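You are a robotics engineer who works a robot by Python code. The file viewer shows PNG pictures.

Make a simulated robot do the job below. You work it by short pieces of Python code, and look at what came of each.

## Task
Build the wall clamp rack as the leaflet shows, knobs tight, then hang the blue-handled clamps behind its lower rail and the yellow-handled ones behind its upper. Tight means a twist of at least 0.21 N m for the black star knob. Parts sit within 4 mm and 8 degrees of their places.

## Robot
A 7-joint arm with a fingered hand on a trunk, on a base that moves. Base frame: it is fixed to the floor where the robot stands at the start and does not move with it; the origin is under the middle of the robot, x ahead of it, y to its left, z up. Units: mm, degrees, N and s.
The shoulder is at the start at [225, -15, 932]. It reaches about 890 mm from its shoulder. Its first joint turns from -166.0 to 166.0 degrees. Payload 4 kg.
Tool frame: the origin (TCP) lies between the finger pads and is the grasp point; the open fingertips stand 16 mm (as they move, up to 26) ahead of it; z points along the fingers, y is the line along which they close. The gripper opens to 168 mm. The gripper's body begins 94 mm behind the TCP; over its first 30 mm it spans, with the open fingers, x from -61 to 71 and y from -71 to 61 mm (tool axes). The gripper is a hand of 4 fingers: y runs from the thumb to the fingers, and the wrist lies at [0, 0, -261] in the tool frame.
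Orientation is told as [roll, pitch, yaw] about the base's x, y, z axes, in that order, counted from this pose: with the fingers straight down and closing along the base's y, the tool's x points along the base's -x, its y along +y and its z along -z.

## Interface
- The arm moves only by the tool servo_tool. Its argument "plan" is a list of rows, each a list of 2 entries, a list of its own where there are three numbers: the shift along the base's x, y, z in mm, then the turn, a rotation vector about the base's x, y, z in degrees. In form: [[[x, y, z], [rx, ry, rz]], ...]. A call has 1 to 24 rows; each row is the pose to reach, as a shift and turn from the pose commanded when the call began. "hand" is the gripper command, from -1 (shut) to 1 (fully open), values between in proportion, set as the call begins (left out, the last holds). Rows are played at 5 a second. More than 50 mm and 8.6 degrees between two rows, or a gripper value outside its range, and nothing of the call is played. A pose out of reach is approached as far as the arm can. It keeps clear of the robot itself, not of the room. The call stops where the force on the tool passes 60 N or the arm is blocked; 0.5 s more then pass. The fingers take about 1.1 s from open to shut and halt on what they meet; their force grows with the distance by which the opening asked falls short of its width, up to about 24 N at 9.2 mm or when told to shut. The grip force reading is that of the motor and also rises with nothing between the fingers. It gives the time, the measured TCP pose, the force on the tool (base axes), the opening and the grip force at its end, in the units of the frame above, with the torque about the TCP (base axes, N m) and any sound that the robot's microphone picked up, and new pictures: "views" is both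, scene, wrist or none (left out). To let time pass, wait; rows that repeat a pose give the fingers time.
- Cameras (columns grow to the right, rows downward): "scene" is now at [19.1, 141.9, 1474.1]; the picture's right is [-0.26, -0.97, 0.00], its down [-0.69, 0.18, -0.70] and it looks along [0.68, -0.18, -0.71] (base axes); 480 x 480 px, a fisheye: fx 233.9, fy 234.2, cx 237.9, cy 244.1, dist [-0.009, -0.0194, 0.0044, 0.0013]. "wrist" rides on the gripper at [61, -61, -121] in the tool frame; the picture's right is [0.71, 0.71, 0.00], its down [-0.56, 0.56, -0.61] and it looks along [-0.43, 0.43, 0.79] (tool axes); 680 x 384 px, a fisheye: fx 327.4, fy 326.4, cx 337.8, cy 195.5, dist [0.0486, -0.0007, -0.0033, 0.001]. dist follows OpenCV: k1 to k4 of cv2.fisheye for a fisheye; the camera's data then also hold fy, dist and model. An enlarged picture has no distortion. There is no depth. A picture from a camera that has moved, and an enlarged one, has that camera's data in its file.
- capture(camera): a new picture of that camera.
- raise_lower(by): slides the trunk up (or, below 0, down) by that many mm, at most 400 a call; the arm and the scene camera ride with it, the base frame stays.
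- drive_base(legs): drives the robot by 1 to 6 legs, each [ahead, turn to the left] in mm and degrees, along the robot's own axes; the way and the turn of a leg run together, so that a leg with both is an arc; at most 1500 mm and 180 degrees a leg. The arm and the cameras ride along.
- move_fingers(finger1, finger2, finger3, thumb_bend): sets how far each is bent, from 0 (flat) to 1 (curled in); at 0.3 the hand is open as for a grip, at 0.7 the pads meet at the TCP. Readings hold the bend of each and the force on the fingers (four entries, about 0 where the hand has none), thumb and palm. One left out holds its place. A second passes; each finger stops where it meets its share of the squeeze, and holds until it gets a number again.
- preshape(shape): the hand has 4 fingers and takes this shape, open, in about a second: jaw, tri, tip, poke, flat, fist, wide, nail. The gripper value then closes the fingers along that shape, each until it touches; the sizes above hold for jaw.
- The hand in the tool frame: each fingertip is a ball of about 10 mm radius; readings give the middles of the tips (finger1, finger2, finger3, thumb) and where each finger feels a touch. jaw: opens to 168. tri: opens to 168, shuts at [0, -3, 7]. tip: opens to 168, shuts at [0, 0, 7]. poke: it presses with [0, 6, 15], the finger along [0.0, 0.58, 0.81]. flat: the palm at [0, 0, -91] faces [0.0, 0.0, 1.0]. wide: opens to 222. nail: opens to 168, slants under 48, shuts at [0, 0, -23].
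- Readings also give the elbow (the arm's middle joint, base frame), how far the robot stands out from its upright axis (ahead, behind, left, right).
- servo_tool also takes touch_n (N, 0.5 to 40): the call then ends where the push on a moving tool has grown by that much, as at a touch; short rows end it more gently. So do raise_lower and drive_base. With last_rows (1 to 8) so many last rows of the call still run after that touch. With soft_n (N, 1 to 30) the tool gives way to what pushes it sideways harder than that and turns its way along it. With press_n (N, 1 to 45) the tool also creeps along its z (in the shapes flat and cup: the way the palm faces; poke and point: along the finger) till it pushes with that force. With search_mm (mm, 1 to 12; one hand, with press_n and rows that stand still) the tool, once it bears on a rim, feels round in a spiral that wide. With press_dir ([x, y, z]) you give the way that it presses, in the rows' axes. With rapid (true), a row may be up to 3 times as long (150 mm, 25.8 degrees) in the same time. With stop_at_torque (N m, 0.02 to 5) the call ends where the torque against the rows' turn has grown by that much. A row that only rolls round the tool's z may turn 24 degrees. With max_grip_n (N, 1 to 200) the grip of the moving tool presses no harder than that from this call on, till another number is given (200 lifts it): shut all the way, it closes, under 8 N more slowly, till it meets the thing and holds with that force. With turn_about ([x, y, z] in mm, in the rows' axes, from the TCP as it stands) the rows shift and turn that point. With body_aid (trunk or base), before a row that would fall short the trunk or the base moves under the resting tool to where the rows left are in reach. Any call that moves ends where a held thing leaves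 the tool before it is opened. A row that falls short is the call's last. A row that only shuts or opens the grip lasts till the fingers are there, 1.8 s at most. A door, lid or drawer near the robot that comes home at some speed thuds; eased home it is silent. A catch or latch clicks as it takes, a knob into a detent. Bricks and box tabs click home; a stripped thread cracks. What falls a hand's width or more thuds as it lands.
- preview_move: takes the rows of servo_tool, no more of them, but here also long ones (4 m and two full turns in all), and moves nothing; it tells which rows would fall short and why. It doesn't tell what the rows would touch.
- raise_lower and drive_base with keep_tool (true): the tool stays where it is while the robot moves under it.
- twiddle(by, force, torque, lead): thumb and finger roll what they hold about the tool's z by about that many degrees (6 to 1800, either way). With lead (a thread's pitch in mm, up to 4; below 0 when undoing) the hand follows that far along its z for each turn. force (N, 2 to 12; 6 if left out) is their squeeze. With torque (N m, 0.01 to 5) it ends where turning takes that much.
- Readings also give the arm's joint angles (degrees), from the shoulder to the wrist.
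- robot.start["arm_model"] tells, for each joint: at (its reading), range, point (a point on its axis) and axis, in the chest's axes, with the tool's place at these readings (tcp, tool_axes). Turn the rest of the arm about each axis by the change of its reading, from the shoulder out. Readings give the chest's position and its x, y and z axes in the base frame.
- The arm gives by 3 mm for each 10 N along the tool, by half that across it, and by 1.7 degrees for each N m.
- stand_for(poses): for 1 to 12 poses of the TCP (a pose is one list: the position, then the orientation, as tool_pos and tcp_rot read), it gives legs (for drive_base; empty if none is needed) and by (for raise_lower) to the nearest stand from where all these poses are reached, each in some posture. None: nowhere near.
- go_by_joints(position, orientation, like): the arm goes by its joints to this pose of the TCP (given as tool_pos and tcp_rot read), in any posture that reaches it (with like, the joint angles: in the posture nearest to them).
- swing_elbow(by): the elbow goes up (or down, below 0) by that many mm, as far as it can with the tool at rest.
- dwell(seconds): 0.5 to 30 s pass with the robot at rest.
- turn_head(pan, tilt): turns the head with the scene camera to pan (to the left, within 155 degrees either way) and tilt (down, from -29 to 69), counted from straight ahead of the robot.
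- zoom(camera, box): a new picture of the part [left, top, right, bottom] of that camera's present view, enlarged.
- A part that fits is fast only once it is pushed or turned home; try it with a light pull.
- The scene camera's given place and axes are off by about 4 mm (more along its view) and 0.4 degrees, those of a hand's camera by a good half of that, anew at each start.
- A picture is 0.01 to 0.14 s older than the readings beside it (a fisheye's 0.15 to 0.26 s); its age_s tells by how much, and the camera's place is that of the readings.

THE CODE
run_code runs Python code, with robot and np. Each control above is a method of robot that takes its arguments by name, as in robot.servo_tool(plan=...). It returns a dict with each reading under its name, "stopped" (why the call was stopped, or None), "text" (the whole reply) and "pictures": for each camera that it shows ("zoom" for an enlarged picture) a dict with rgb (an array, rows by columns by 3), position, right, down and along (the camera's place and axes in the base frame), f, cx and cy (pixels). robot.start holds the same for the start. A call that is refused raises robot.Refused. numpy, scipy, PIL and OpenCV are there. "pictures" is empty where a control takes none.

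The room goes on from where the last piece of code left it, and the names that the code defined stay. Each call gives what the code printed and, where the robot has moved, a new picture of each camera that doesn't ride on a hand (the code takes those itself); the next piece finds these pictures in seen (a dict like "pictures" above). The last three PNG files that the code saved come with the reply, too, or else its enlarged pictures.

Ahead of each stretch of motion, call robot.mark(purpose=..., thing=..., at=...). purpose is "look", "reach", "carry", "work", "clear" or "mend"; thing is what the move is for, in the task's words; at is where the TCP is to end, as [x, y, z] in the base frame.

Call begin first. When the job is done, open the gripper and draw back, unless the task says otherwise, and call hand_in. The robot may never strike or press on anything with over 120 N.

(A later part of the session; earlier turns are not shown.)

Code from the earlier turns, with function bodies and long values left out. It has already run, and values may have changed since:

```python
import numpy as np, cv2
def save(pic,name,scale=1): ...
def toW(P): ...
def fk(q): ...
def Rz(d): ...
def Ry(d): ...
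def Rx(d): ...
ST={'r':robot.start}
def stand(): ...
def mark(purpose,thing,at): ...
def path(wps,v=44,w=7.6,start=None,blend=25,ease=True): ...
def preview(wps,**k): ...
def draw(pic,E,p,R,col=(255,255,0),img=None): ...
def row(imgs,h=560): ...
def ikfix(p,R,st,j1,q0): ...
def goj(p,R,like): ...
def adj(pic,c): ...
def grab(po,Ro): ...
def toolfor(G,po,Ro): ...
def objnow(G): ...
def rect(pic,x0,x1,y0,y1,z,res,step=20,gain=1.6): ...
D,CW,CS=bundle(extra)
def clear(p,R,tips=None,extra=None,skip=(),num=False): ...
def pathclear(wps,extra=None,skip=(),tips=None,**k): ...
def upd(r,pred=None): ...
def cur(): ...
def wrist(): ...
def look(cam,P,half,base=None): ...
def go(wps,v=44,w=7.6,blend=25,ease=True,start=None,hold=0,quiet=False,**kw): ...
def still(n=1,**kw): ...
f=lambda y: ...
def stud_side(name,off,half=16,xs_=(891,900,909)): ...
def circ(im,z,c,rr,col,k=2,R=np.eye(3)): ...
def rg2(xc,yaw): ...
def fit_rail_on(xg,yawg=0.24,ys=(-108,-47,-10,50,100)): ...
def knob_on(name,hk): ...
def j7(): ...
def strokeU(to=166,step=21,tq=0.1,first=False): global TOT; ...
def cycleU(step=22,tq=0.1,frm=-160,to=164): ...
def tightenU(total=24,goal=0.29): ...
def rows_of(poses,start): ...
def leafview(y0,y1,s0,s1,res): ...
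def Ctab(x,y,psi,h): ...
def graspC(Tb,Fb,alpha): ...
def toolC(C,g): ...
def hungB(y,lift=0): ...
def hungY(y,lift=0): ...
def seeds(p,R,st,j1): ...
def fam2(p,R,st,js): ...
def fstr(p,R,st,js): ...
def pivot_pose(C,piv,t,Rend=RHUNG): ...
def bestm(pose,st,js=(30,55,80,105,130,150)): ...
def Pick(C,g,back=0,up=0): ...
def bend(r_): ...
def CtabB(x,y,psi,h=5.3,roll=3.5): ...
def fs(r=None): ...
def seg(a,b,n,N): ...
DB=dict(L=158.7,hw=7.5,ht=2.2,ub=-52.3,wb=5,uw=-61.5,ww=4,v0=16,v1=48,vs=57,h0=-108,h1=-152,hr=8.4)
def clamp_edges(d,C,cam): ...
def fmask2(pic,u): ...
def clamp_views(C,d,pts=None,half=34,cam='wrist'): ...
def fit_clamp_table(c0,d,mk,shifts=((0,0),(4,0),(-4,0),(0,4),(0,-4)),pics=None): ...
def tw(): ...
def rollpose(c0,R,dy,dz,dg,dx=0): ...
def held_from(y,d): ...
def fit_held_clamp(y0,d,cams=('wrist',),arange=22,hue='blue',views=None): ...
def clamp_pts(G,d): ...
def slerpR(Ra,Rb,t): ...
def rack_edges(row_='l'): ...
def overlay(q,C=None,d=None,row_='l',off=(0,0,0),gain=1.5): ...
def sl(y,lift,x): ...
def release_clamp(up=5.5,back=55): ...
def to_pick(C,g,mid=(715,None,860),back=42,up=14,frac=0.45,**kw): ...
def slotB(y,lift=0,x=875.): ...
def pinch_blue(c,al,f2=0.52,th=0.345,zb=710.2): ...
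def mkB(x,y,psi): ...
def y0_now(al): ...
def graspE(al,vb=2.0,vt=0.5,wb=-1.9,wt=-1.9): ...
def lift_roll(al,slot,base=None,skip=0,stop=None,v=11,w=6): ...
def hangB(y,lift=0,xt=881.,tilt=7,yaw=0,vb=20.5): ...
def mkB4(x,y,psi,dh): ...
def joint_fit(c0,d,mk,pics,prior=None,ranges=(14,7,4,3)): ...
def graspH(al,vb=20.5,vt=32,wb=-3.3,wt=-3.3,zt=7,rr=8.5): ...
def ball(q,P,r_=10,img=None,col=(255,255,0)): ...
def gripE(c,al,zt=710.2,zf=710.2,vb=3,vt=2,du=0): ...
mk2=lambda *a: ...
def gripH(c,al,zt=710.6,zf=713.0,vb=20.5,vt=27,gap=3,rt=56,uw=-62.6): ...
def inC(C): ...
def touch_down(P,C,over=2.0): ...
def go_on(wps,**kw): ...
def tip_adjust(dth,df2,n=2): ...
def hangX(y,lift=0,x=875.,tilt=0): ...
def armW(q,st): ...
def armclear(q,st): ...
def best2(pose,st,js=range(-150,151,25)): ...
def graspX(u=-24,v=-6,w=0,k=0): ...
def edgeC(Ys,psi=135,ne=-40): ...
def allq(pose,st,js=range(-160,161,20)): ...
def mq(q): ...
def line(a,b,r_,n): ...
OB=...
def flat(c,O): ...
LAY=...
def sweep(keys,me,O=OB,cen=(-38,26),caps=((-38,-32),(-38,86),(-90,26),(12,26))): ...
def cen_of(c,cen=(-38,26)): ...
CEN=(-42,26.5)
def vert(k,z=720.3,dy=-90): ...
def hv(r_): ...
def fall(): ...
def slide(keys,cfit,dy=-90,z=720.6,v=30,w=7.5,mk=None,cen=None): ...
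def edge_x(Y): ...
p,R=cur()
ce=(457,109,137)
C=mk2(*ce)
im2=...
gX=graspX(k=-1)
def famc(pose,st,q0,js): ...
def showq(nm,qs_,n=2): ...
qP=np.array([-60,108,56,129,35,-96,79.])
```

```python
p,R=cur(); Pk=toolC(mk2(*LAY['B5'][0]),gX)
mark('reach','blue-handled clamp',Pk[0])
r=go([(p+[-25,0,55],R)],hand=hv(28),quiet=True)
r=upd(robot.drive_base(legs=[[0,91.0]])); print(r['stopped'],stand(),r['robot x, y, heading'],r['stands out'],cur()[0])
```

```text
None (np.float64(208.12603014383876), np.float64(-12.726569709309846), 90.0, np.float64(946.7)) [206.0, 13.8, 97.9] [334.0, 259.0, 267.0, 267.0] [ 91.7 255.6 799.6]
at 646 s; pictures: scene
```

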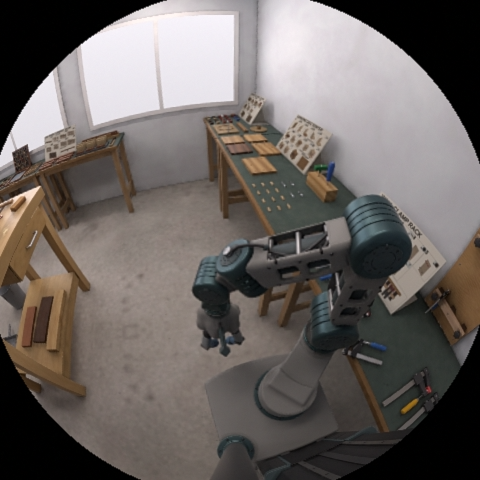

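```python
r=upd(robot.drive_base(legs=[[-445,0]])); print(r['stopped'],stand(),r['stands out'],cur()[0],r['joint angles'])
r=upd(robot.turn_head(pan=-55,tilt=45)); q=r['pictures']['scene']; print(toW(q['position']),r['stands out'])
st=stand()
C=mk2(*LAY['B5'][0])
try:
    qs=[adj(look('scene',C[0]+C[1]@np.array([-80,25,0]),90),CS)]
    cS,im=fit_clamp_table(LAY['B5'][0],DB,mk2,pics=qs); save(im,'a.png')
except Exception as e: print(e)
for nm,pose in (('pick',Pk),('pre',(Pk[0]-35*Pk[1][:,2],Pk[1])),('pre-up',(Pk[0]-35*Pk[1][:,2]+[0,0,50],Pk[1])),('lift',(Pk[0]+[20,0,60],Pk[1])),('lift2',(Pk[0]+[80,0,140],Rz(-15)@Pk[1]))):
    showq(nm,famc(pose,st,qP,range(-110,-19,5)))
```

```text
None (np.float64(208.86436908150716), np.float64(-460.6793628199379), 90.0, np.float64(947.3)) [334.0, 255.0, 267.0, 267.0] [  93.8 -191.1  799.7] [52.6, -119.0, -2.9, 131.2, 0.2, 51.4, 25.2]
[ 113.1 -473.8 1409.3] [334.0, 255.0, 267.0, 267.0]
clamp (array([432.5,  93.9, 144.5]), 0.9055236912511501, 71)
   pick 27:[-65, 107, 74, 101, 16, -86, 61] | 26:[-60, 103, 74, 105, 16, -89, 60]
   pre 21:[-65, 109, 73, 110, 9, -93, 54] | 21:[-70, 113, 73, 107, 7, -90, 51]
   pre-up 24:[-65, 108, 62, 118, 11, -91, 55] | 22:[-70, 113, 62, 115, 9, -88, 53]
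   lift 28:[-55, 96, 64, 113, 40, -86, 84] | 25:[-50, 93, 62, 117, 32, -89, 76]
   lift2 35:[-60, 96, 54, 104, 48, -59, 88] | 33:[-65, 101, 55, 100, 44, -58, 84]
at 650 s; pictures: scene, a.png
```

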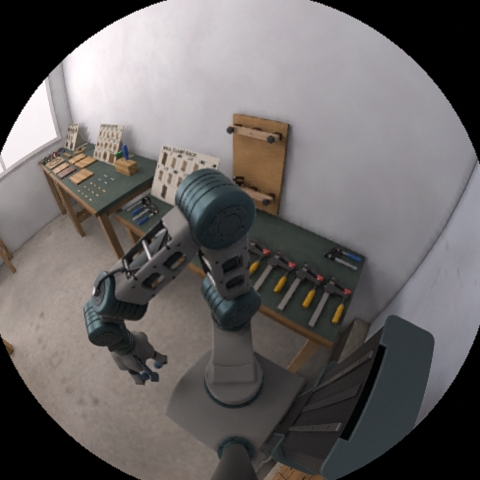

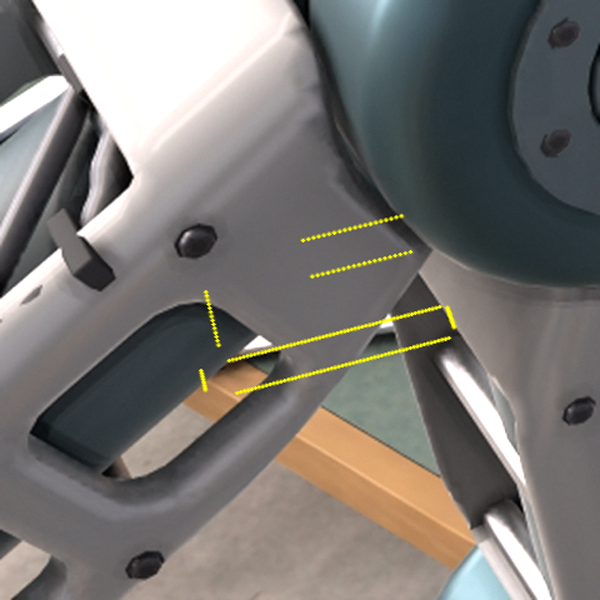

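```python
q=adj(look('scene',np.array([905,0,1116.]),150),CS); im=overlay(q,row_='u',gain=1.2)
save(im,'a.png')
tipsO=np.array([[28,0,7],[0,28,7],[-28,0,7],[0,-28,7.]])
A=(Pk[0]-50*Pk[1][:,2]+[0,0,40],Pk[1]); qA=famc(A,st,qP,range(-110,-19,5))[0]; print(qA.round(),mq(qA))
q0=np.array(ST['r']['joint angles'])
for t in np.linspace(0,1,9):
    qq=q0+(qA-q0)*t; p_,R_,Pj,_=fk(qq); print(round(t,2),(Rz(st[2])@p_+[st[0],st[1],st[3]]).round(),(Rz(st[2])@R_[:,2]).round(2),'elbow',armW(qq,st)[3].round(),round(armclear(qq,st)))
```

```text
[-70. 113.  64. 117.   7. -91.  51.] 21.54804444931726
0.0 [  93. -191.  801.] [-0.  0. -1.] elbow [ 320. -291. 1211.] 144
0.12 [ 41. -58. 772.] [-0.1  0.1 -1. ] elbow [ 261. -231. 1205.] 169
0.25 [ 24.  75. 751.] [-0.2  0.3 -0.9] elbow [ 209. -170. 1193.] 201
0.38 [ 46. 187. 737.] [-0.2  0.5 -0.8] elbow [ 172. -116. 1176.] 238
0.5 [102. 262. 729.] [-0.1  0.7 -0.7] elbow [ 151.  -75. 1155.] 256
0.62 [183. 287. 726.] [ 0.1  0.8 -0.6] elbow [ 149.  -56. 1129.] 256
0.75 [275. 256. 729.] [ 0.3  0.9 -0.4] elbow [ 164.  -63. 1099.] 256
0.88 [363. 172. 736.] [ 0.5  0.8 -0.2] elbow [ 191.  -99. 1065.] 230
1.0 [433.  46. 745.] [0.7 0.7 0. ] elbow [ 226. -161. 1030.] 197
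at 650 s; pictures: a.png
```

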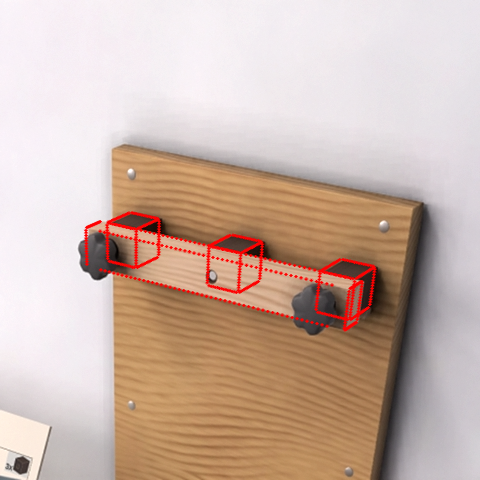

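```python
A0=(Pk[0]+[-105,10,75],Rz(12)@Pk[1]); qA=famc(A0,st,qP,range(-110,-19,5))[0]; print(qA.round(),mq(qA),A0[0])
mark('reach','blue-handled clamp',Pk[0])
try:
    r=goj(*A0,qA); print(r['joint angles'],r['text'][-300:])
except robot.Refused as e: print('refused',e)
```

```text
[-75. 106.  58. 120.  30. -89.  74.] 26.234476713294285 [362.1  92.  780.9]
t 656.6 stop: - | W [362.3  92.6 781.8] z [0.519 0.855 0.005] x [-0.613  0.369  0.698] | F [0.  0.1 0.4] T [ 0.01  0.02 -0.03]
   w 36.4 bend [0.62, 0.61, 0.61, 0.61] ff [0.1, 0.1, 0.1, 0.0, 0.1, 0.1] q [-72, 103, 58, 122, 28, -90, 72]
   tips [[26.8, 0.1, 5.8], [-0.3, 27.8, 7.1], [-27.2, -0.3, 6.4], [0.1, -28.7, 6.8]] touch None
[-71.6, 103.1, 58.3, 121.8, 28.0, -90.5, 72.3] up): [-431.0, 159.0]
robot x, y, heading: [274.4, -427.9, 97.9]
stands out: [585.0, 255.0, 267.0, 267.0]
chest position: [270.9, -427.4, 950.2]
chest axes: [[-0.1371, 0.9906, -0.0002], [-0.9906, -0.1371, 0.0], [-0.0001, 0.0002, 1.0]]
head pan, tilt: [-54.8, 45.1]
stops so far: 1, the hardest at 68 N
at 657 s; pictures: scene
```

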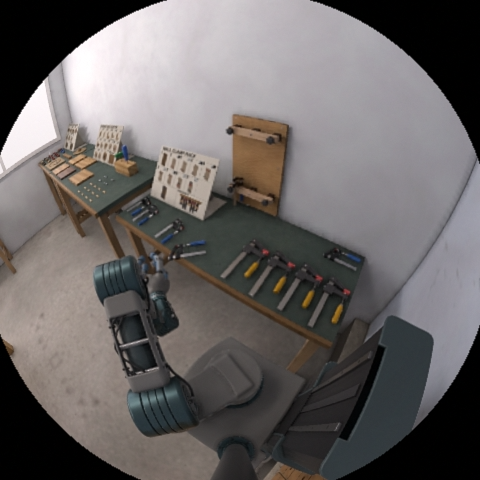

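```python
def mk3(x,y,psi,dh=0,roll=2.5):
    p,R=Ctab(x,y,psi,4.8+dh); return p,R@Ry(-0.65)@Rx(-roll)
print(mk3(0,0,0)[1]@[0,57,0], mk3(0,0,0)[1]@[-159,0,0])
c=np.array(LAY['B5'][0]); C=mk3(*c); Pk=toolC(C,gX)
A=(Pk[0]-30*Pk[1][:,2],Pk[1]); wps=[(Pk[0]-62*Pk[1][:,2]+[0,0,22],Pk[1]),A]
pv=preview(wps,v=25,blend=12)
r=go(wps,v=25,blend=12,hold=2,quiet=True); fall(); print(r['joint angles'],cur()[0]-A[0])
def head_edges(d):
    A_=[(0,0,-1),(0,0,1),(0,1,0),(0,-1,0)]; E=[]
    for u0,u1 in d['parts']:
        for w_ in (-d['wh'],d['wh']):
            E.append(seg((u0,d['vb'],w_),(u1,d['vb'],w_),10,A_))
            for u_ in (u0,u1): E.append(seg((u_,d['vb'],w_),(u_,10,w_),10,A_))
        for u_ in (u0,u1): E.append(seg((u_,d['vb'],-d['wh']),(u_,d['vb'],d['wh']),6,A_))
    return E
DB.update(parts=[(-53,-30),(-20,-3)],wh=5.7,vb=-12)
def show_head(C,d,pts=((-25,-5,0),(-110,5,0)),half=38):
    qs=clamp_views(C,d,pts=list(pts),half=half)
    return row([draw(k,clamp_edges(d,C,toW(k['position']))+head_edges(d),*C) for k in qs],600)
save(show_head(C,DB),'a.png'); save(wrist()['rgb'],'b.png')
qs=[adj(look('scene',C[0]+C[1]@np.array([-80,25,0]),90),CS)]
cS,im=fit_clamp_table(c,DB,mk3,pics=qs); save(im,'c.png')
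```

```text
[  0.  -56.9   2.5] [-159.     0.     1.8]
7 rows; every row is in reach
fingertips at the last pose, as now bent (base frame): [[421.0, 136.0, 722.0], [453.0, 114.0, 724.0], [454.0, 115.0, 685.0], [423.0, 138.0, 684.0]]
t 658.5 tips [[27.0, 0.0, 6.0], [-0.0, 28.0, 7.0], [-27.0, -0.0, 6.0], [0.0, -29.0, 7.0]] ff [0.0, 0.0, 0.1, 0.0, 0.1, 0.0] F [ 0.2  0.3 -0.3] T [0.0, 0.0, -0.01] 
[-64.3, 108.3, 75.6, 106.6, 9.0, -95.0, 53.3] [-0.4 -0.7 -0.7]
clamp (array([458.2, 109.8, 136.7]), 0.4964139540564172, 177)
at 659 s; pictures: scene, a.png, b.png, c.png
```

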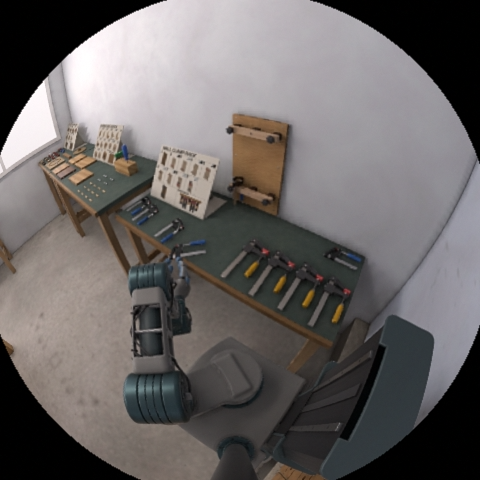

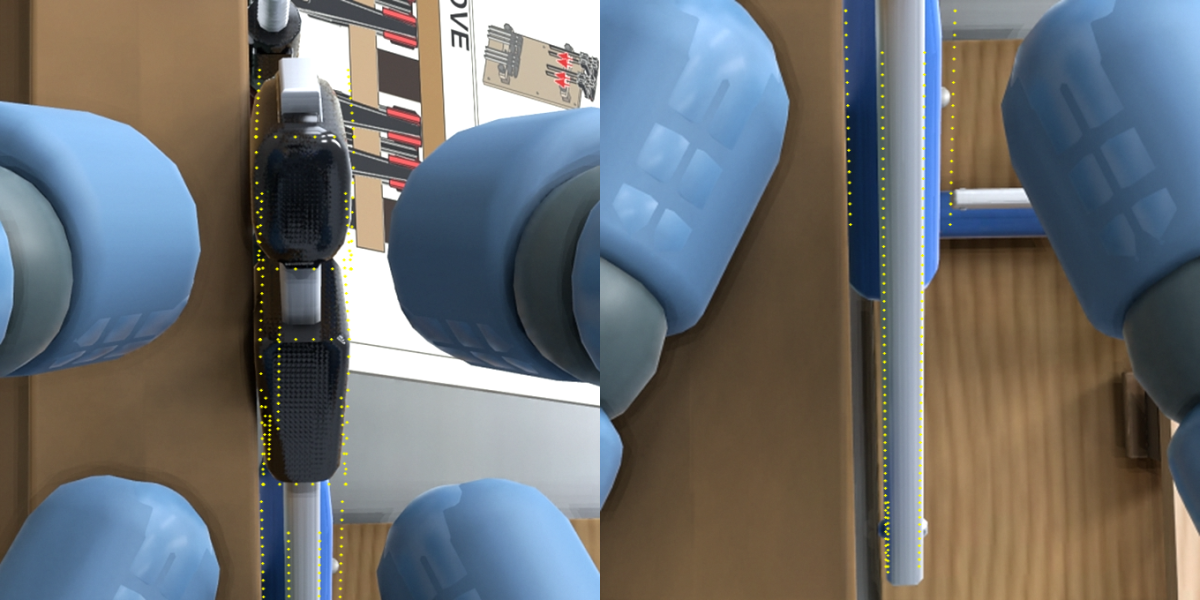

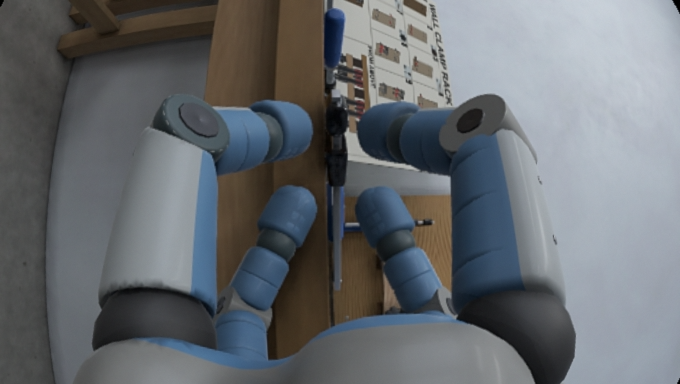

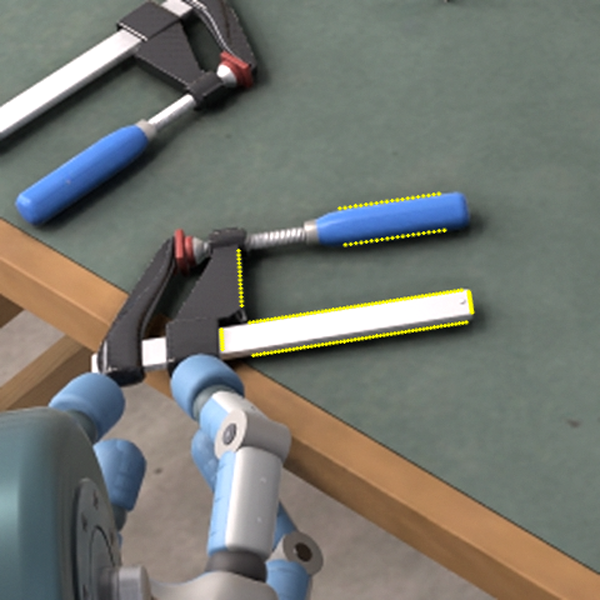

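```python
c=np.array([458.7,109.2,136.7]); C=mk3(*c,roll=1.5); Pk=toolC(C,gX)
r=go([Pk],v=6,quiet=True,hold=1,touch_n=2.5); fall(); print(cur()[0]-Pk[0])
save(show_head(C,DB),'a.png')
if not r['stopped']:
    r=still(2,hand=-1,max_grip_n=200); r=still(2); fall(); print(r['grip_width'],r['gripper_force'])
    save(show_head(C,DB),'b.png')
save(adj(look('scene',C[0]+C[1]@np.array([-40,10,0]),60),CS)['rgb'],'c.png')
```

```text
t 659.9 tips [[27.0, 0.0, 6.0], [-0.0, 28.0, 7.0], [-26.0, 0.0, 6.0], [0.0, -29.0, 7.0]] ff [0.0, 0.0, 1.6, 0.1, 0.1, 0.0] F [-0.7  1.  -0.1] T [-0.02, 0.02, 0.0] stopped in row 4: the force on the tool changed by as much as was asked; the commanded pose now lies on the row's line, as far along as the tool got
   touch-middle [None, None, [-1.8, 6.3, 11.2], None]
[-14.8 -15.4  -1.5]
at 660 s; pictures: scene, a.png, c.png
```

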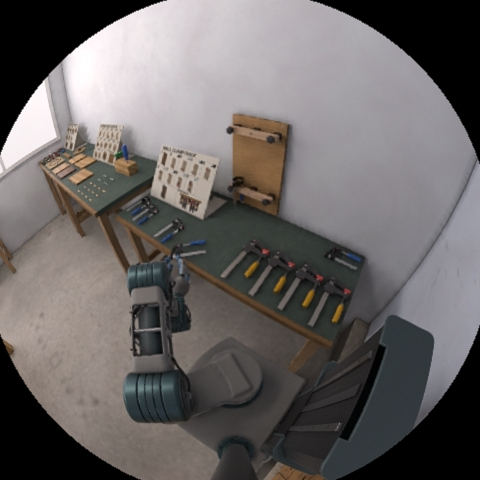

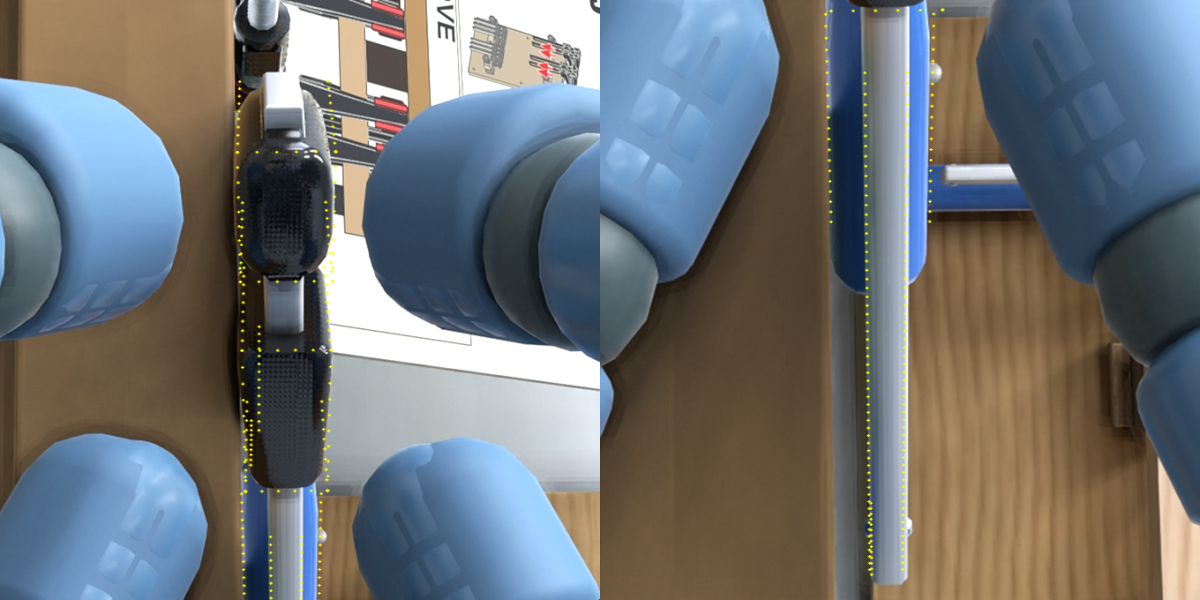

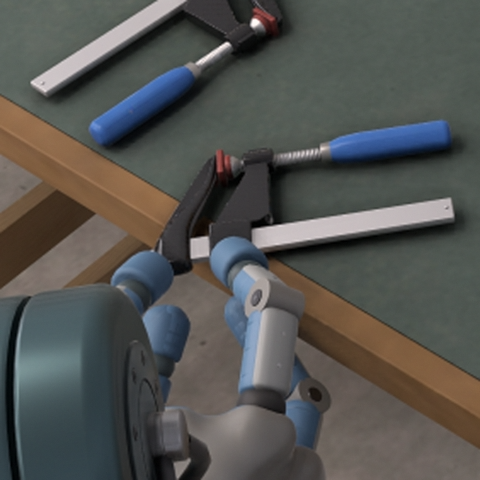

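```python
p,R=cur(); r=ST['r']; print('contact',p+R@r['touch'][2],'middle in C',C[1].T@(p+R@r['fingertips'][2]-C[0]))
P2=toolC(C,graspX(u=0,k=-1))
mark('mend','blue-handled clamp',P2[0])
r=go([(P2[0]-21*P2[1][:,2],P2[1]),P2],v=10,blend=8,quiet=True,hold=1,touch_n=2.5); fall(); print(cur()[0]-P2[0])
save(show_head(C,DB),'a.png')
save(adj(look('scene',C[0]+C[1]@np.array([-40,10,0]),60),CS)['rgb'],'c.png')
```

```text
contact [481.6  63.8 690.4] middle in C [-41.9 -28.9  18.8]
t 662.0 tips [[27.0, 0.0, 6.0], [-0.0, 28.0, 7.0], [-28.0, -0.0, 7.0], [0.0, -29.0, 7.0]] ff [0.0, 0.1, 0.4, 0.1, 0.1, 0.0] F [-0.2  0.2  0.7] T [0.02, 0.01, 0.0] 
   touch-middle [None, None, [-1.6, 6.5, 10.8], None]
[ 0.7 -0.3 -0.3]
at 662 s; pictures: scene, a.png, c.png
```

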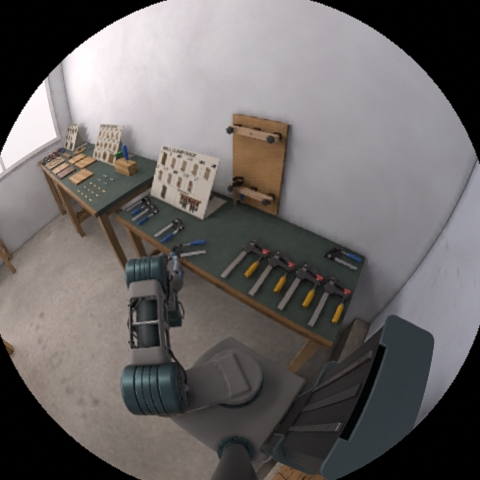

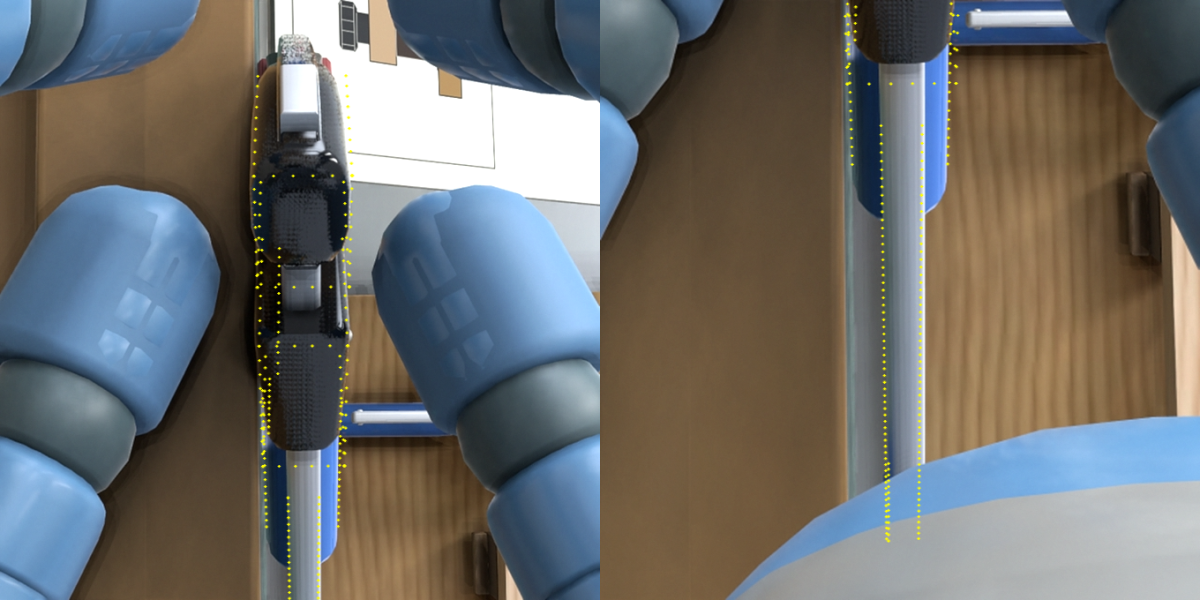

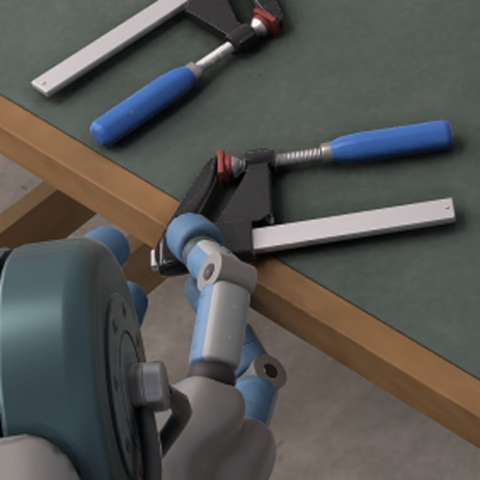

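```python
p,R=cur()
r=go([(p+[-1,0,0],R)],v=3,quiet=True)
r=still(2,hand=-1,max_grip_n=16); r=still(2); fall(); print(r['grip_width'],r['gripper_force'])
save(show_head(C,DB),'a.png')
```

```text
t 665.1 tips [[9.0, 0.0, 6.0], [0.0, 18.0, 4.0], [-18.0, -0.0, 6.0], [0.0, -9.0, 6.0]] ff [0.0, 10.1, 9.9, 0.0, 0.1, 0.0] F [0.4 0.1 0.4] T [0.01, 0.02, 0.04] 
   touch-middle [None, [-4.4, -4.9, 0.7], [5.4, 5.2, -0.1], None]
8.0 10.9
at 665 s; pictures: scene, a.png
```

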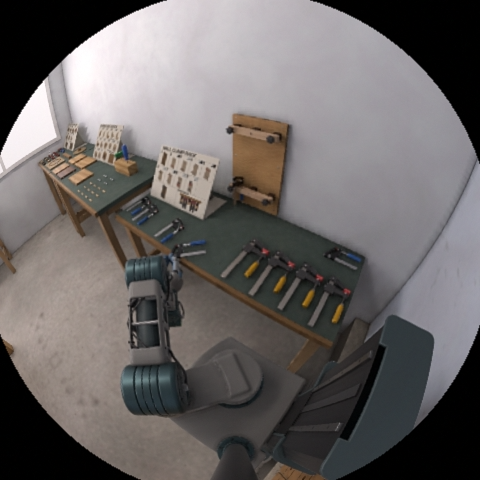

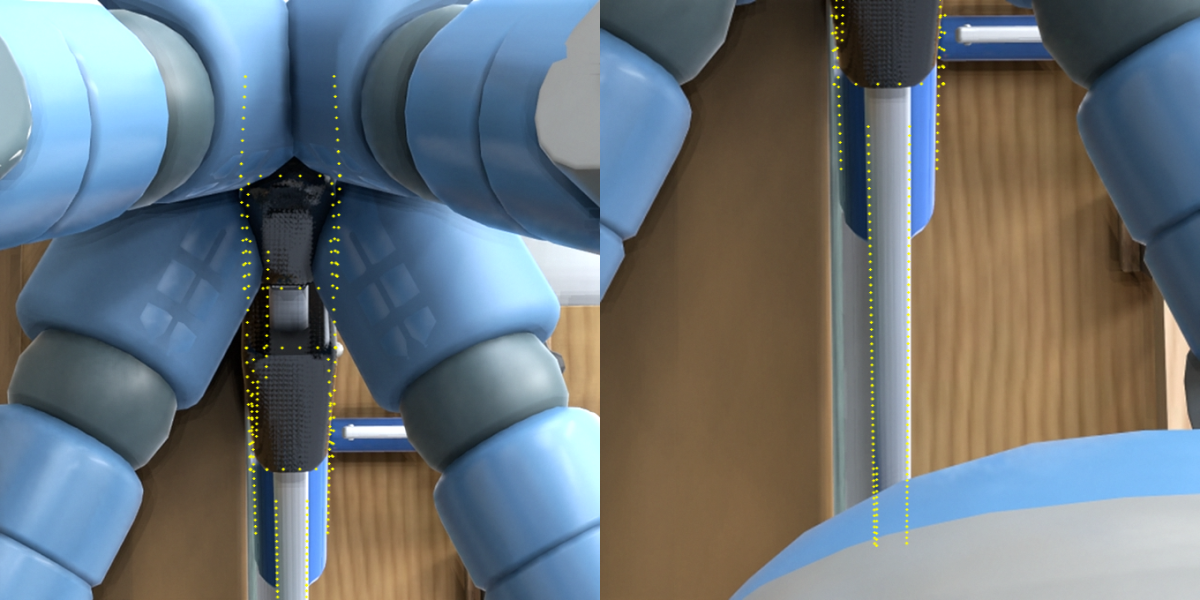

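```python
p,R=cur()
r=go([(p+[-19,0,0],R)],v=8,quiet=True,hold=1); fall()
c=c+[-19,0,0]; C=mk3(*c,roll=1.5)
qs=[adj(look('scene',C[0]+C[1]@np.array([-80,25,0]),90),CS)]
cS,im=fit_clamp_table(c,DB,mk3,pics=qs); save(im,'c.png')
save(show_head(C,DB),'a.png')
```

```text
t 666.2 tips [[9.0, 0.0, 6.0], [0.0, 18.0, 4.0], [-18.0, -0.0, 6.0], [0.0, -9.0, 6.0]] ff [0.0, 9.9, 10.3, 0.0, 0.0, 0.0] F [ 0.9 -0.2 -0.1] T [0.01, 0.01, 0.01] 
   touch-middle [None, [-5.3, -5.1, 0.2], [4.7, 5.1, -0.4], None]
clamp (array([441. , 108.8, 136.2]), 0.4424753505232131, 184)
at 666 s; pictures: scene, c.png, a.png
```

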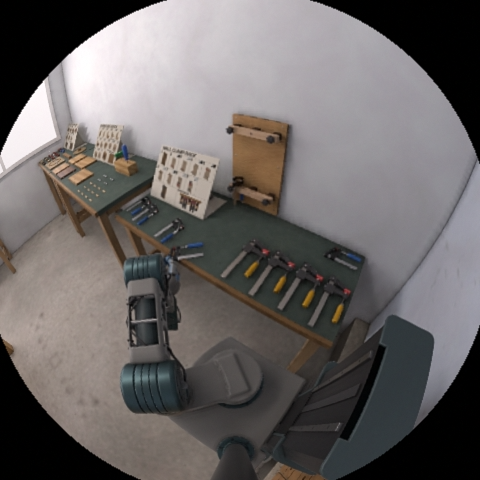

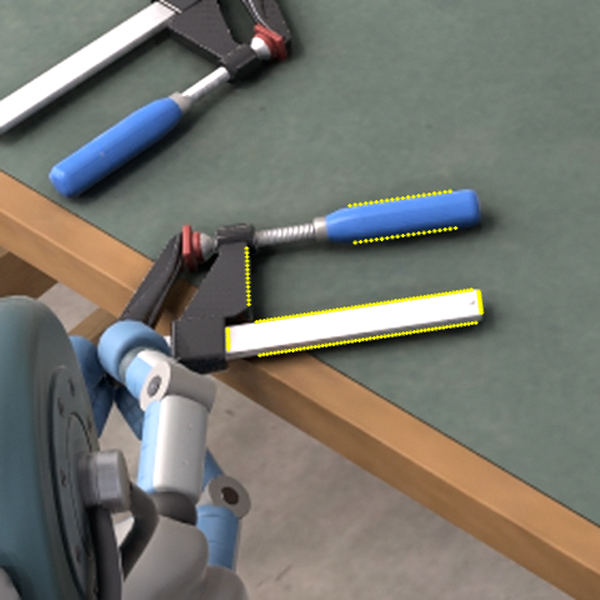

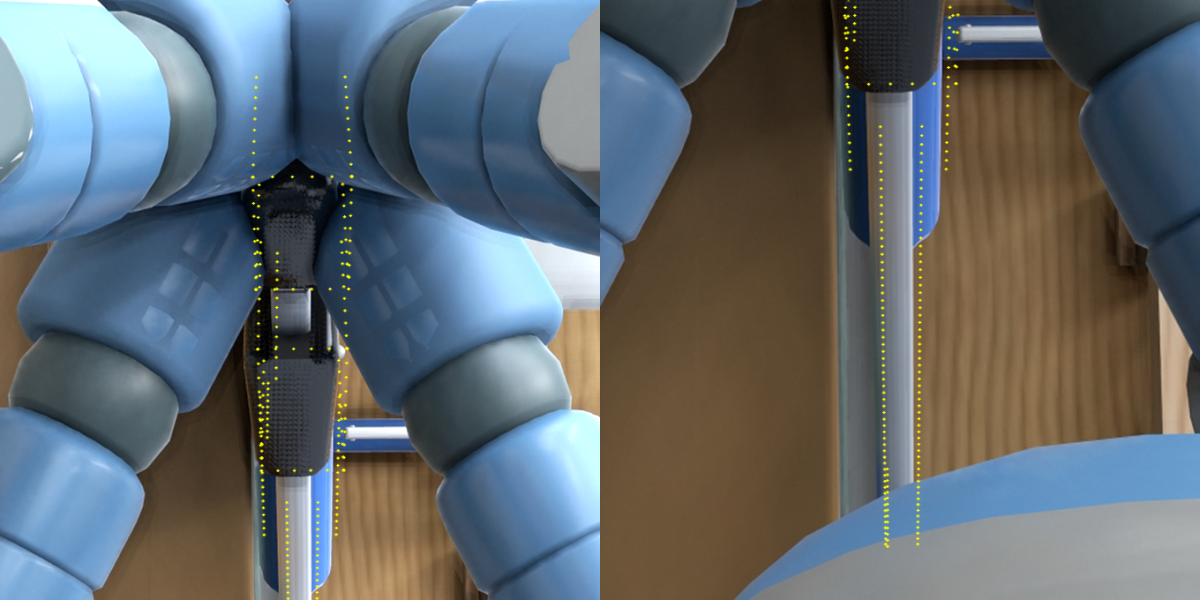

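```python
r=still(2,hand=hv(26.5)); fall()
c=np.array([441.,108.6,136.3]); C=mk3(*c,dh=-0.5,roll=1.5); Pk=toolC(C,graspX(u=-23.5,v=-5.5,k=-1))
mark('reach','blue-handled clamp',Pk[0])
r=go([Pk],v=6,quiet=True,hold=1,touch_n=2.5); fall(); print(cur()[0]-Pk[0])
save(show_head(C,DB),'a.png')
if np.linalg.norm(cur()[0]-Pk[0])<3.5:
    r=still(2,hand=-1,max_grip_n=200); r=still(2); fall(); print(r['grip_width'],r['gripper_force'])
    save(show_head(C,DB),'b.png')
save(adj(look('scene',C[0]+C[1]@np.array([-40,10,0]),60),CS)['rgb'],'c.png')
```

```text
t 667.6 tips [[26.0, -0.0, 6.0], [0.0, 26.0, 7.0], [-26.0, -1.0, 6.0], [-0.0, -26.0, 7.0]] ff [0.1, 0.0, 0.0, 0.0, 0.0, 0.0] F [-0.3  0.1 -0.5] T [0.0, 0.0, 0.01] 
t 669.3 tips [[26.0, -0.0, 6.0], [0.0, 26.0, 7.0], [-26.0, -1.0, 6.0], [-0.0, -26.0, 7.0]] ff [0.0, 0.0, 0.0, 0.1, 0.0, 0.0] F [-0.2  0.  -0.4] T [0.03, -0.01, 0.0] 
[ 0.1  0.9 -0.1]
t 671.1 tips [[16.0, 0.0, 5.0], [-1.0, 17.0, 7.0], [-18.0, 0.0, 6.0], [0.0, -17.0, 7.0]] ff [19.8, 23.1, 19.8, 0.0, 22.7, 0.0] F [0.  0.2 0.4] T [-0.05, -0.03, -0.03] 
   touch-middle [[-4.8, -4.5, 0.5], [-3.6, -4.4, -0.5], [3.3, 3.2, 0.1], [3.6, 3.4, -0.5]]
19.7 24.0
at 671 s; pictures: scene, a.png, b.png, c.png
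```

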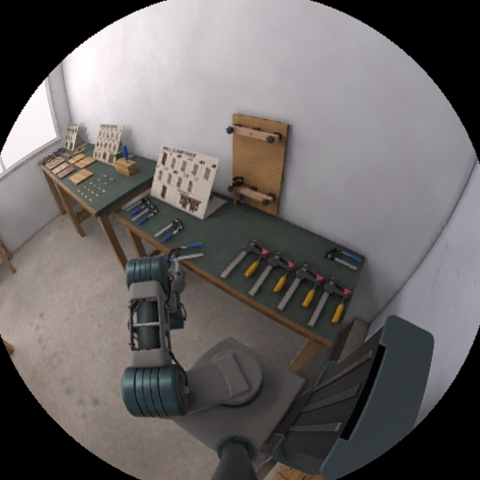

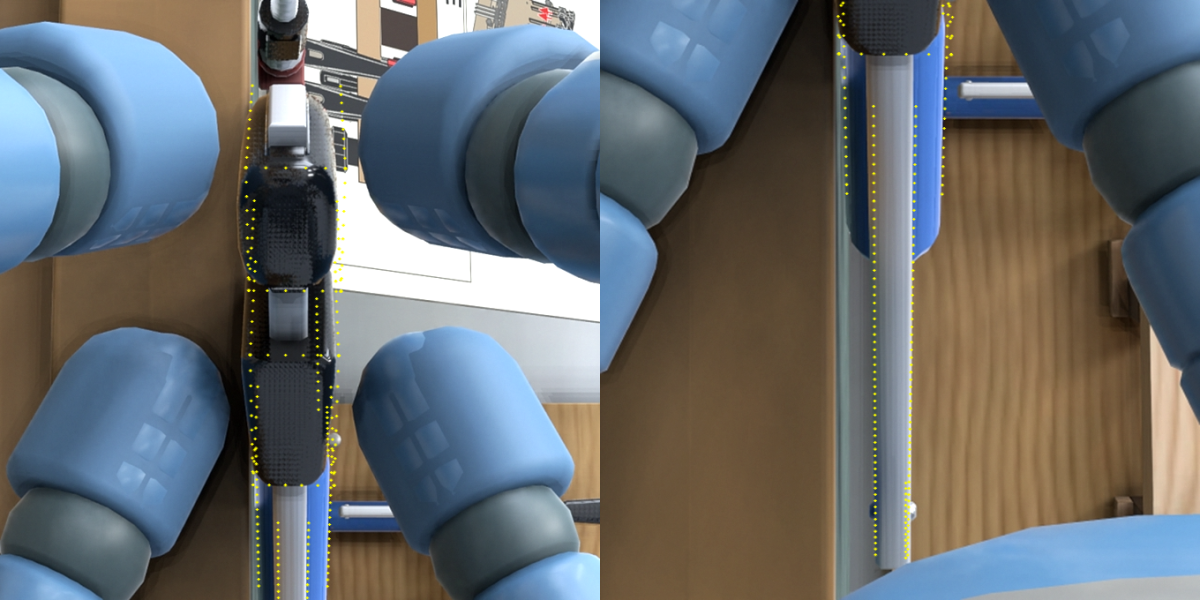

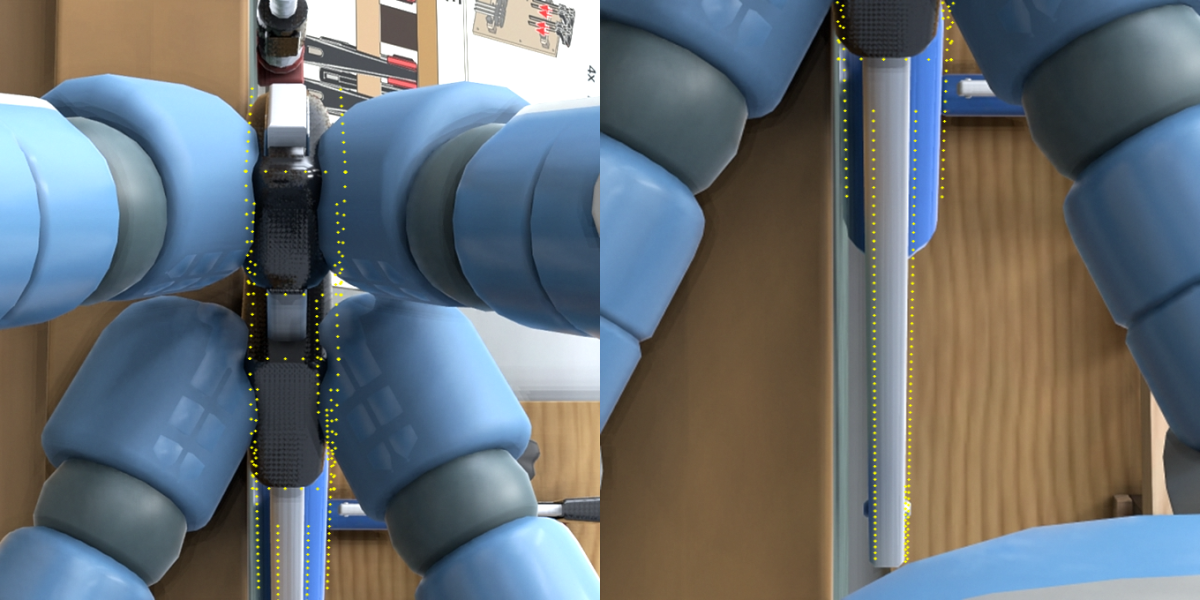

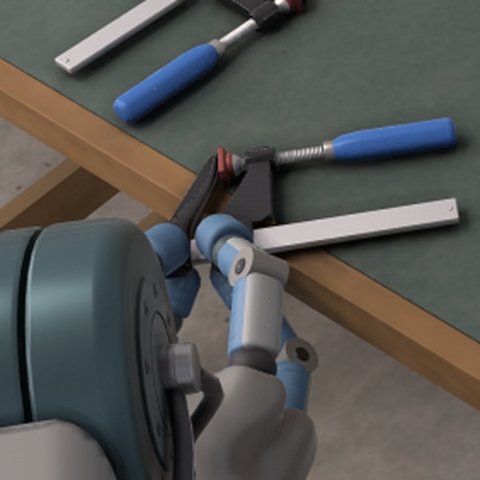

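```python
GH=grab(*C); print(GH[0])
p,R=cur(); mark('carry','blue-handled clamp',toolfor(GH,*hangX(21))[0])
r=go([(p+[0,0,42],R)],v=12,quiet=True,hold=2); fall()
save(show_head(objnow(GH),DB),'a.png')
C1=objnow(GH); q=adj(look('scene',C1[0]+C1[1]@np.array([-80,25,0]),90),CS); save(draw(q,clamp_edges(DB,C1,toW(q['position'])),*C1),'c.png')
p,R=cur(); H=toolfor(GH,*hangX(27,112,868))
wps=[(np.array([510,85,850.]),slerpR(R,H[1],0.45)),(np.array([690,45,980.]),H[1]),H]
b=pathclear(wps,extra=clamp_pts(GH,DB)); pv=preview(wps,v=40,w=7.5)
```

```text
[ 16.2 -15.9  12. ]
t 672.6 tips [[16.0, 0.0, 5.0], [-1.0, 17.0, 7.0], [-18.0, 0.0, 6.0], [0.0, -17.0, 7.0]] ff [21.4, 22.3, 22.7, 0.0, 22.9, 0.0] F [-0.2 -0.1 -2. ] T [0.02, 0.11, -0.02] 
   touch-middle [[-4.0, -4.5, 0.1], [-2.9, -4.8, -1.2], [3.6, 3.7, 0.3], [4.1, 4.1, -1.0]]
clear: table -4@0.0 railL 9@0.9 board 12@1.0 spM 14@1.0 c1 16@0.9
19 rows; would fall short: row 10, 11, 12, 13, 14, 15, 16, 17, 18, 19 (row 10: joint 5, 6 at its end (1 is at the shoulder); short by 10.0 mm and 3.0 degrees; another posture of the arm reaches the last pose; with body_aid the robot looks for a place from which the rows are in reach)
fingertips at the last pose, as now bent (base frame): [[849.0, 133.0, 997.0], [850.0, 133.0, 974.0], [847.0, 156.0, 973.0], [847.0, 156.0, 998.0]]
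at 673 s; pictures: scene, a.png, c.png
```

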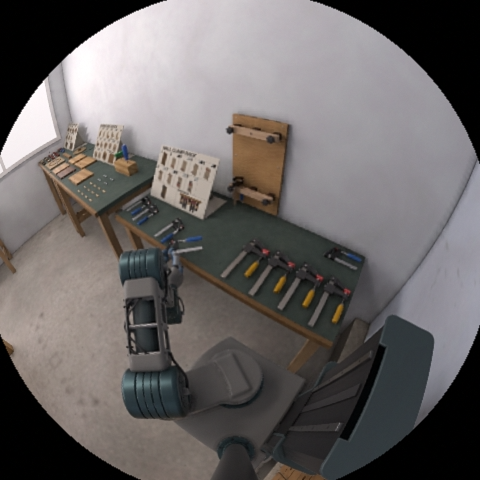

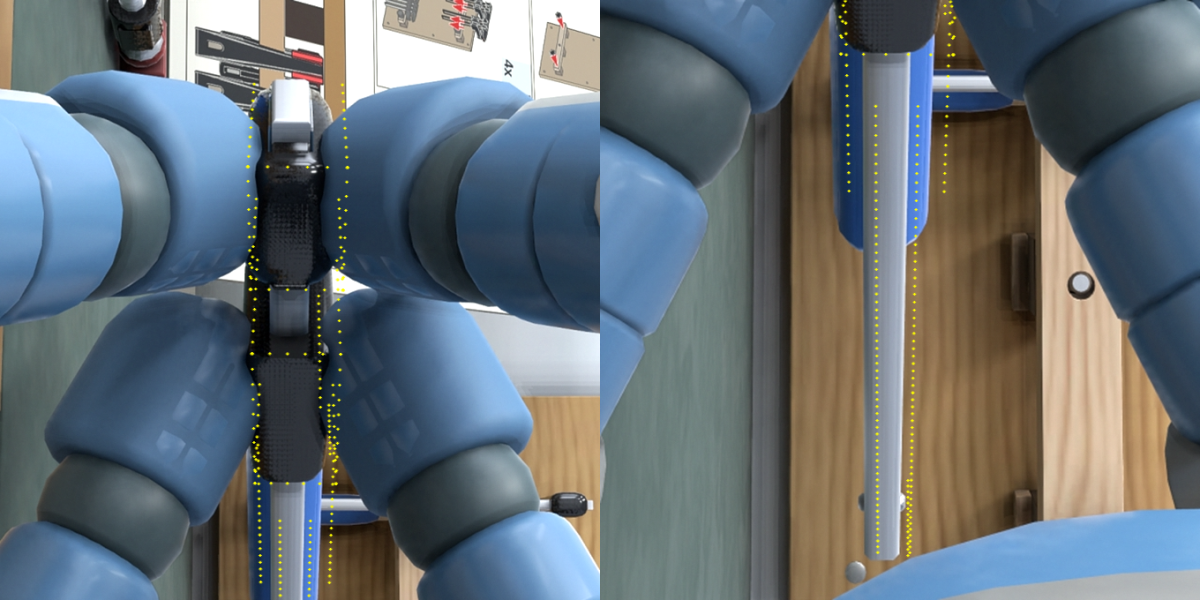

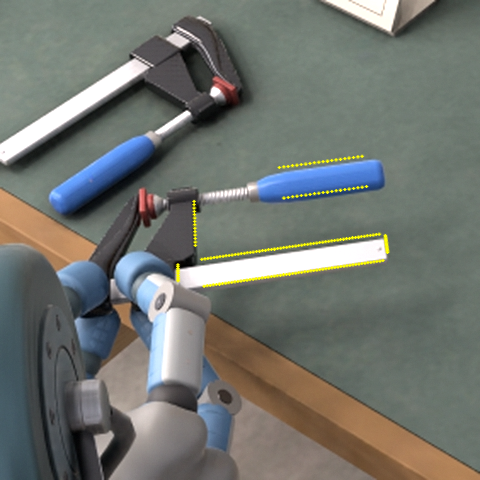

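```python
st=stand(); q=np.array(ST['r']['joint angles']); print(q)
for pose in path(wps,v=40,w=7.5)[::2]:
    f_=famc(pose,st,q,range(-100,41,10)); 
    if f_: q=f_[0]; print(pose[0].round(),round(mq(q)),q.round())
    else: print(pose[0].round(),'none')
print([ (round(mq(k)),k.round().tolist()) for k in sorted(allq(H,st),key=lambda q:-mq(q))[:5]])
print([ (round(mq(k)),k.round().tolist()) for k in sorted(allq(toolfor(GH,*hangX(21)),st),key=lambda q:-mq(q))[:5]])
```

```text
[-60.3 104.3  64.4 114.2  -2.1 -89.7  42.2]
[454.  84. 756.] 25 [-60. 105.  64. 114.  -9. -90.  38.]
[474.  84. 790.] 23 [-60. 110.  66. 109. -45. -92.  16.]
[494.  85. 823.] 15 [ -50.  100.   64.  112.  -59. -100.   14.]
[520.  83. 857.] 8 [ -40.   89.   61.  114.  -73. -107.   13.]
[568.  72. 892.] 0 [ -20.   69.   54.  121.  -79. -115.   20.]
[617.  61. 927.] -10 [   0.   46.   47.  123.  -92. -125.   18.]
[665.  51. 962.] -24 [  20.   20.   42.  117. -106. -139.   12.]
[732.  40. 982.] -34 [  30.   12.   45.  101. -118. -146.    1.]
[809.  32. 985.] -44 [  40.    6.   54.   79. -128. -151.  -13.]
[856.  27. 987.] -53 [  40.   10.   64.   54. -137. -159.  -27.]
[(41, [-20.0, 74.0, 62.0, 46.0, 37.0, -14.0, 146.0]), (40, [0.0, 50.0, 48.0, 74.0, 44.0, -23.0, 156.0]), (30, [20.0, 23.0, 41.0, 87.0, 54.0, -25.0, 165.0]), (21, [40.0, -6.0, 40.0, 91.0, 63.0, -22.0, 171.0]), (15, [60.0, -34.0, 44.0, 85.0, 69.0, -16.0, 171.0])]
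[(36, [0.0, 50.0, 64.0, 70.0, 48.0, -32.0, 166.0]), (35, [-20.0, 74.0, 77.0, 40.0, 38.0, -22.0, 151.0]), (24, [20.0, 23.0, 59.0, 84.0, 60.0, -33.0, 178.0]), (16, [40.0, -5.0, 58.0, 88.0, 68.0, -28.0, -175.0]), (11, [60.0, -33.0, 61.0, 83.0, 73.0, -21.0, -175.0])]
at 673 s; pictures: none, as the robot has not moved
```

```python
def toolW(q,st):
    p_,R_,_,_=fk(q); return Rz(st[2])@p_+[st[0],st[1],st[3]],Rz(st[2])@R_
q0=np.array(ST['r']['joint angles']); Hm=toolfor(GH,*hangX(27,118,835))
q1=famc(Hm,st,np.array([-10,62,54,62,41,-19,151.]),range(-30,11,10)); showq('goal',q1,5); q1=q1[0]
for t in np.linspace(0,1,7):
    pp,RR=toolW(q0+(q1-q0)*t,st); Cc=(pp+RR@GH[0],RR@GH[1]); print(round(t,2),pp.round(),RR[:,2].round(2),'u',Cc[1][:,0].round(2),clear(pp,RR,extra=clamp_pts(GH,DB)))
```

```text
goal 42:[-20, 71, 53, 62, 41, -19, 151] | 39:[-30, 82, 62, 44, 39, -13, 145] | 39:[-10, 59, 47, 74, 45, -23, 156] | 34:[0, 46, 42, 83, 49, -25, 161] | 30:[10, 33, 39, 90, 54, -25, 166]
0.0 [448.  82. 747.] [0.7 0.7 0. ] u [-0.7  0.7 -0. ] table -7 leaf 172 c1 264
0.17 [511. 115. 763.] [ 0.7  0.7 -0. ] u [-0.7  0.7  0.2] table 7 leaf 109 c1 204
0.33 [582. 132. 791.] [ 0.8  0.6 -0. ] u [-0.6  0.7  0.4] table 30 leaf 63 c1 142
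0.5 [656. 131. 831.] [ 0.8  0.5 -0. ] u [-0.4  0.7  0.6] leaf 34 table 44 c1 85
0.67 [724. 112. 882.] [ 0.9  0.4 -0. ] u [-0.2  0.6  0.8] leaf 24 c1 36 knL 50
0.83 [781.  76. 937.] [1.  0.2 0. ] u [-0.1  0.3  0.9] c1 -0 knL 21 railL 24
1.0 [823.  27. 993.] [ 1.  0. -0.] u [ 0. -0.  1.] railL 16 c1 23 spM 25
at 673 s; pictures: none, as the robot has not moved
```

```python
def carry_path(GH,Hpose,qgoal,ts=((0.15,0.10,0.20),(0.42,0.33,0.50),(0.70,0.58,0.80),(0.93,0.80,1.0)),ybump=(14,18,10,2)):
    """ts: (share of the joint path for the turn, share of the way ahead, share of the rise)"""
    st=stand(); q0=np.array(ST['r']['joint angles']); p,R=cur(); w=[]
    for (t,a,h),yb in zip(ts,ybump):
        w.append((np.array([p[0]+(Hpose[0][0]-p[0])*a,p[1]+(Hpose[0][1]-p[1])*min(1,a*1.15)+yb,p[2]+(Hpose[0][2]-p[2])*h]),toolW(q0+(qgoal-q0)*t,st)[1]))
    return w+[Hpose]
H=toolfor(GH,*hangX(27,114,869)); wps=carry_path(GH,H,q1)
b=pathclear(wps,extra=clamp_pts(GH,DB)); pv=preview(wps,v=36,w=7.5)
if 'every row' in pv['text'] and min(v[0] for n,v in b.items() if n!='table')>5:
    r=go(wps,v=36,w=7.5,hold=2,quiet=True); fall(); print(r['joint angles'],cur()[0]-H[0])
    C1=objnow(GH)
    qw=clamp_views(C1,DB,pts=[(-160,45,0)],half=55)[0]; qs=adj(look('scene',C1[0]+C1[1]@np.array([-130,35,0]),90),CS)
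    save(row([overlay(qw,C1,DB),overlay(qs,C1,DB,gain=1.2)],680),'a.png'); save(wrist()['rgb'],'b.png')
```

```text
clear: table 2@0.0 board 11@1.0 railL 12@0.9 spM 15@1.0 c1 23@1.0
17 rows; every row is in reach
fingertips at the last pose, as now bent (base frame): [[850.0, 133.0, 999.0], [851.0, 133.0, 976.0], [848.0, 156.0, 975.0], [848.0, 156.0, 1000.0]]
t 677.2 tips [[16.0, 0.0, 5.0], [-1.0, 17.0, 7.0], [-18.0, -0.0, 4.0], [0.0, -16.0, 5.0]] ff [24.9, 26.8, 25.5, 0.1, 26.1, 0.0] F [-0.1  0.2 -1.5] T [-0.02, 0.03, -0.01] 
   touch-middle [[-4.1, -4.4, -0.8], [-3.5, -4.9, -0.2], [4.6, 3.5, 0.4], [3.6, 3.7, 1.5]]
[-15.5, 68.5, 56.8, 55.4, 38.9, -17.6, 148.1] [-0.9 -1.1 -1.1]
at 677 s; pictures: scene, a.png, b.png
```

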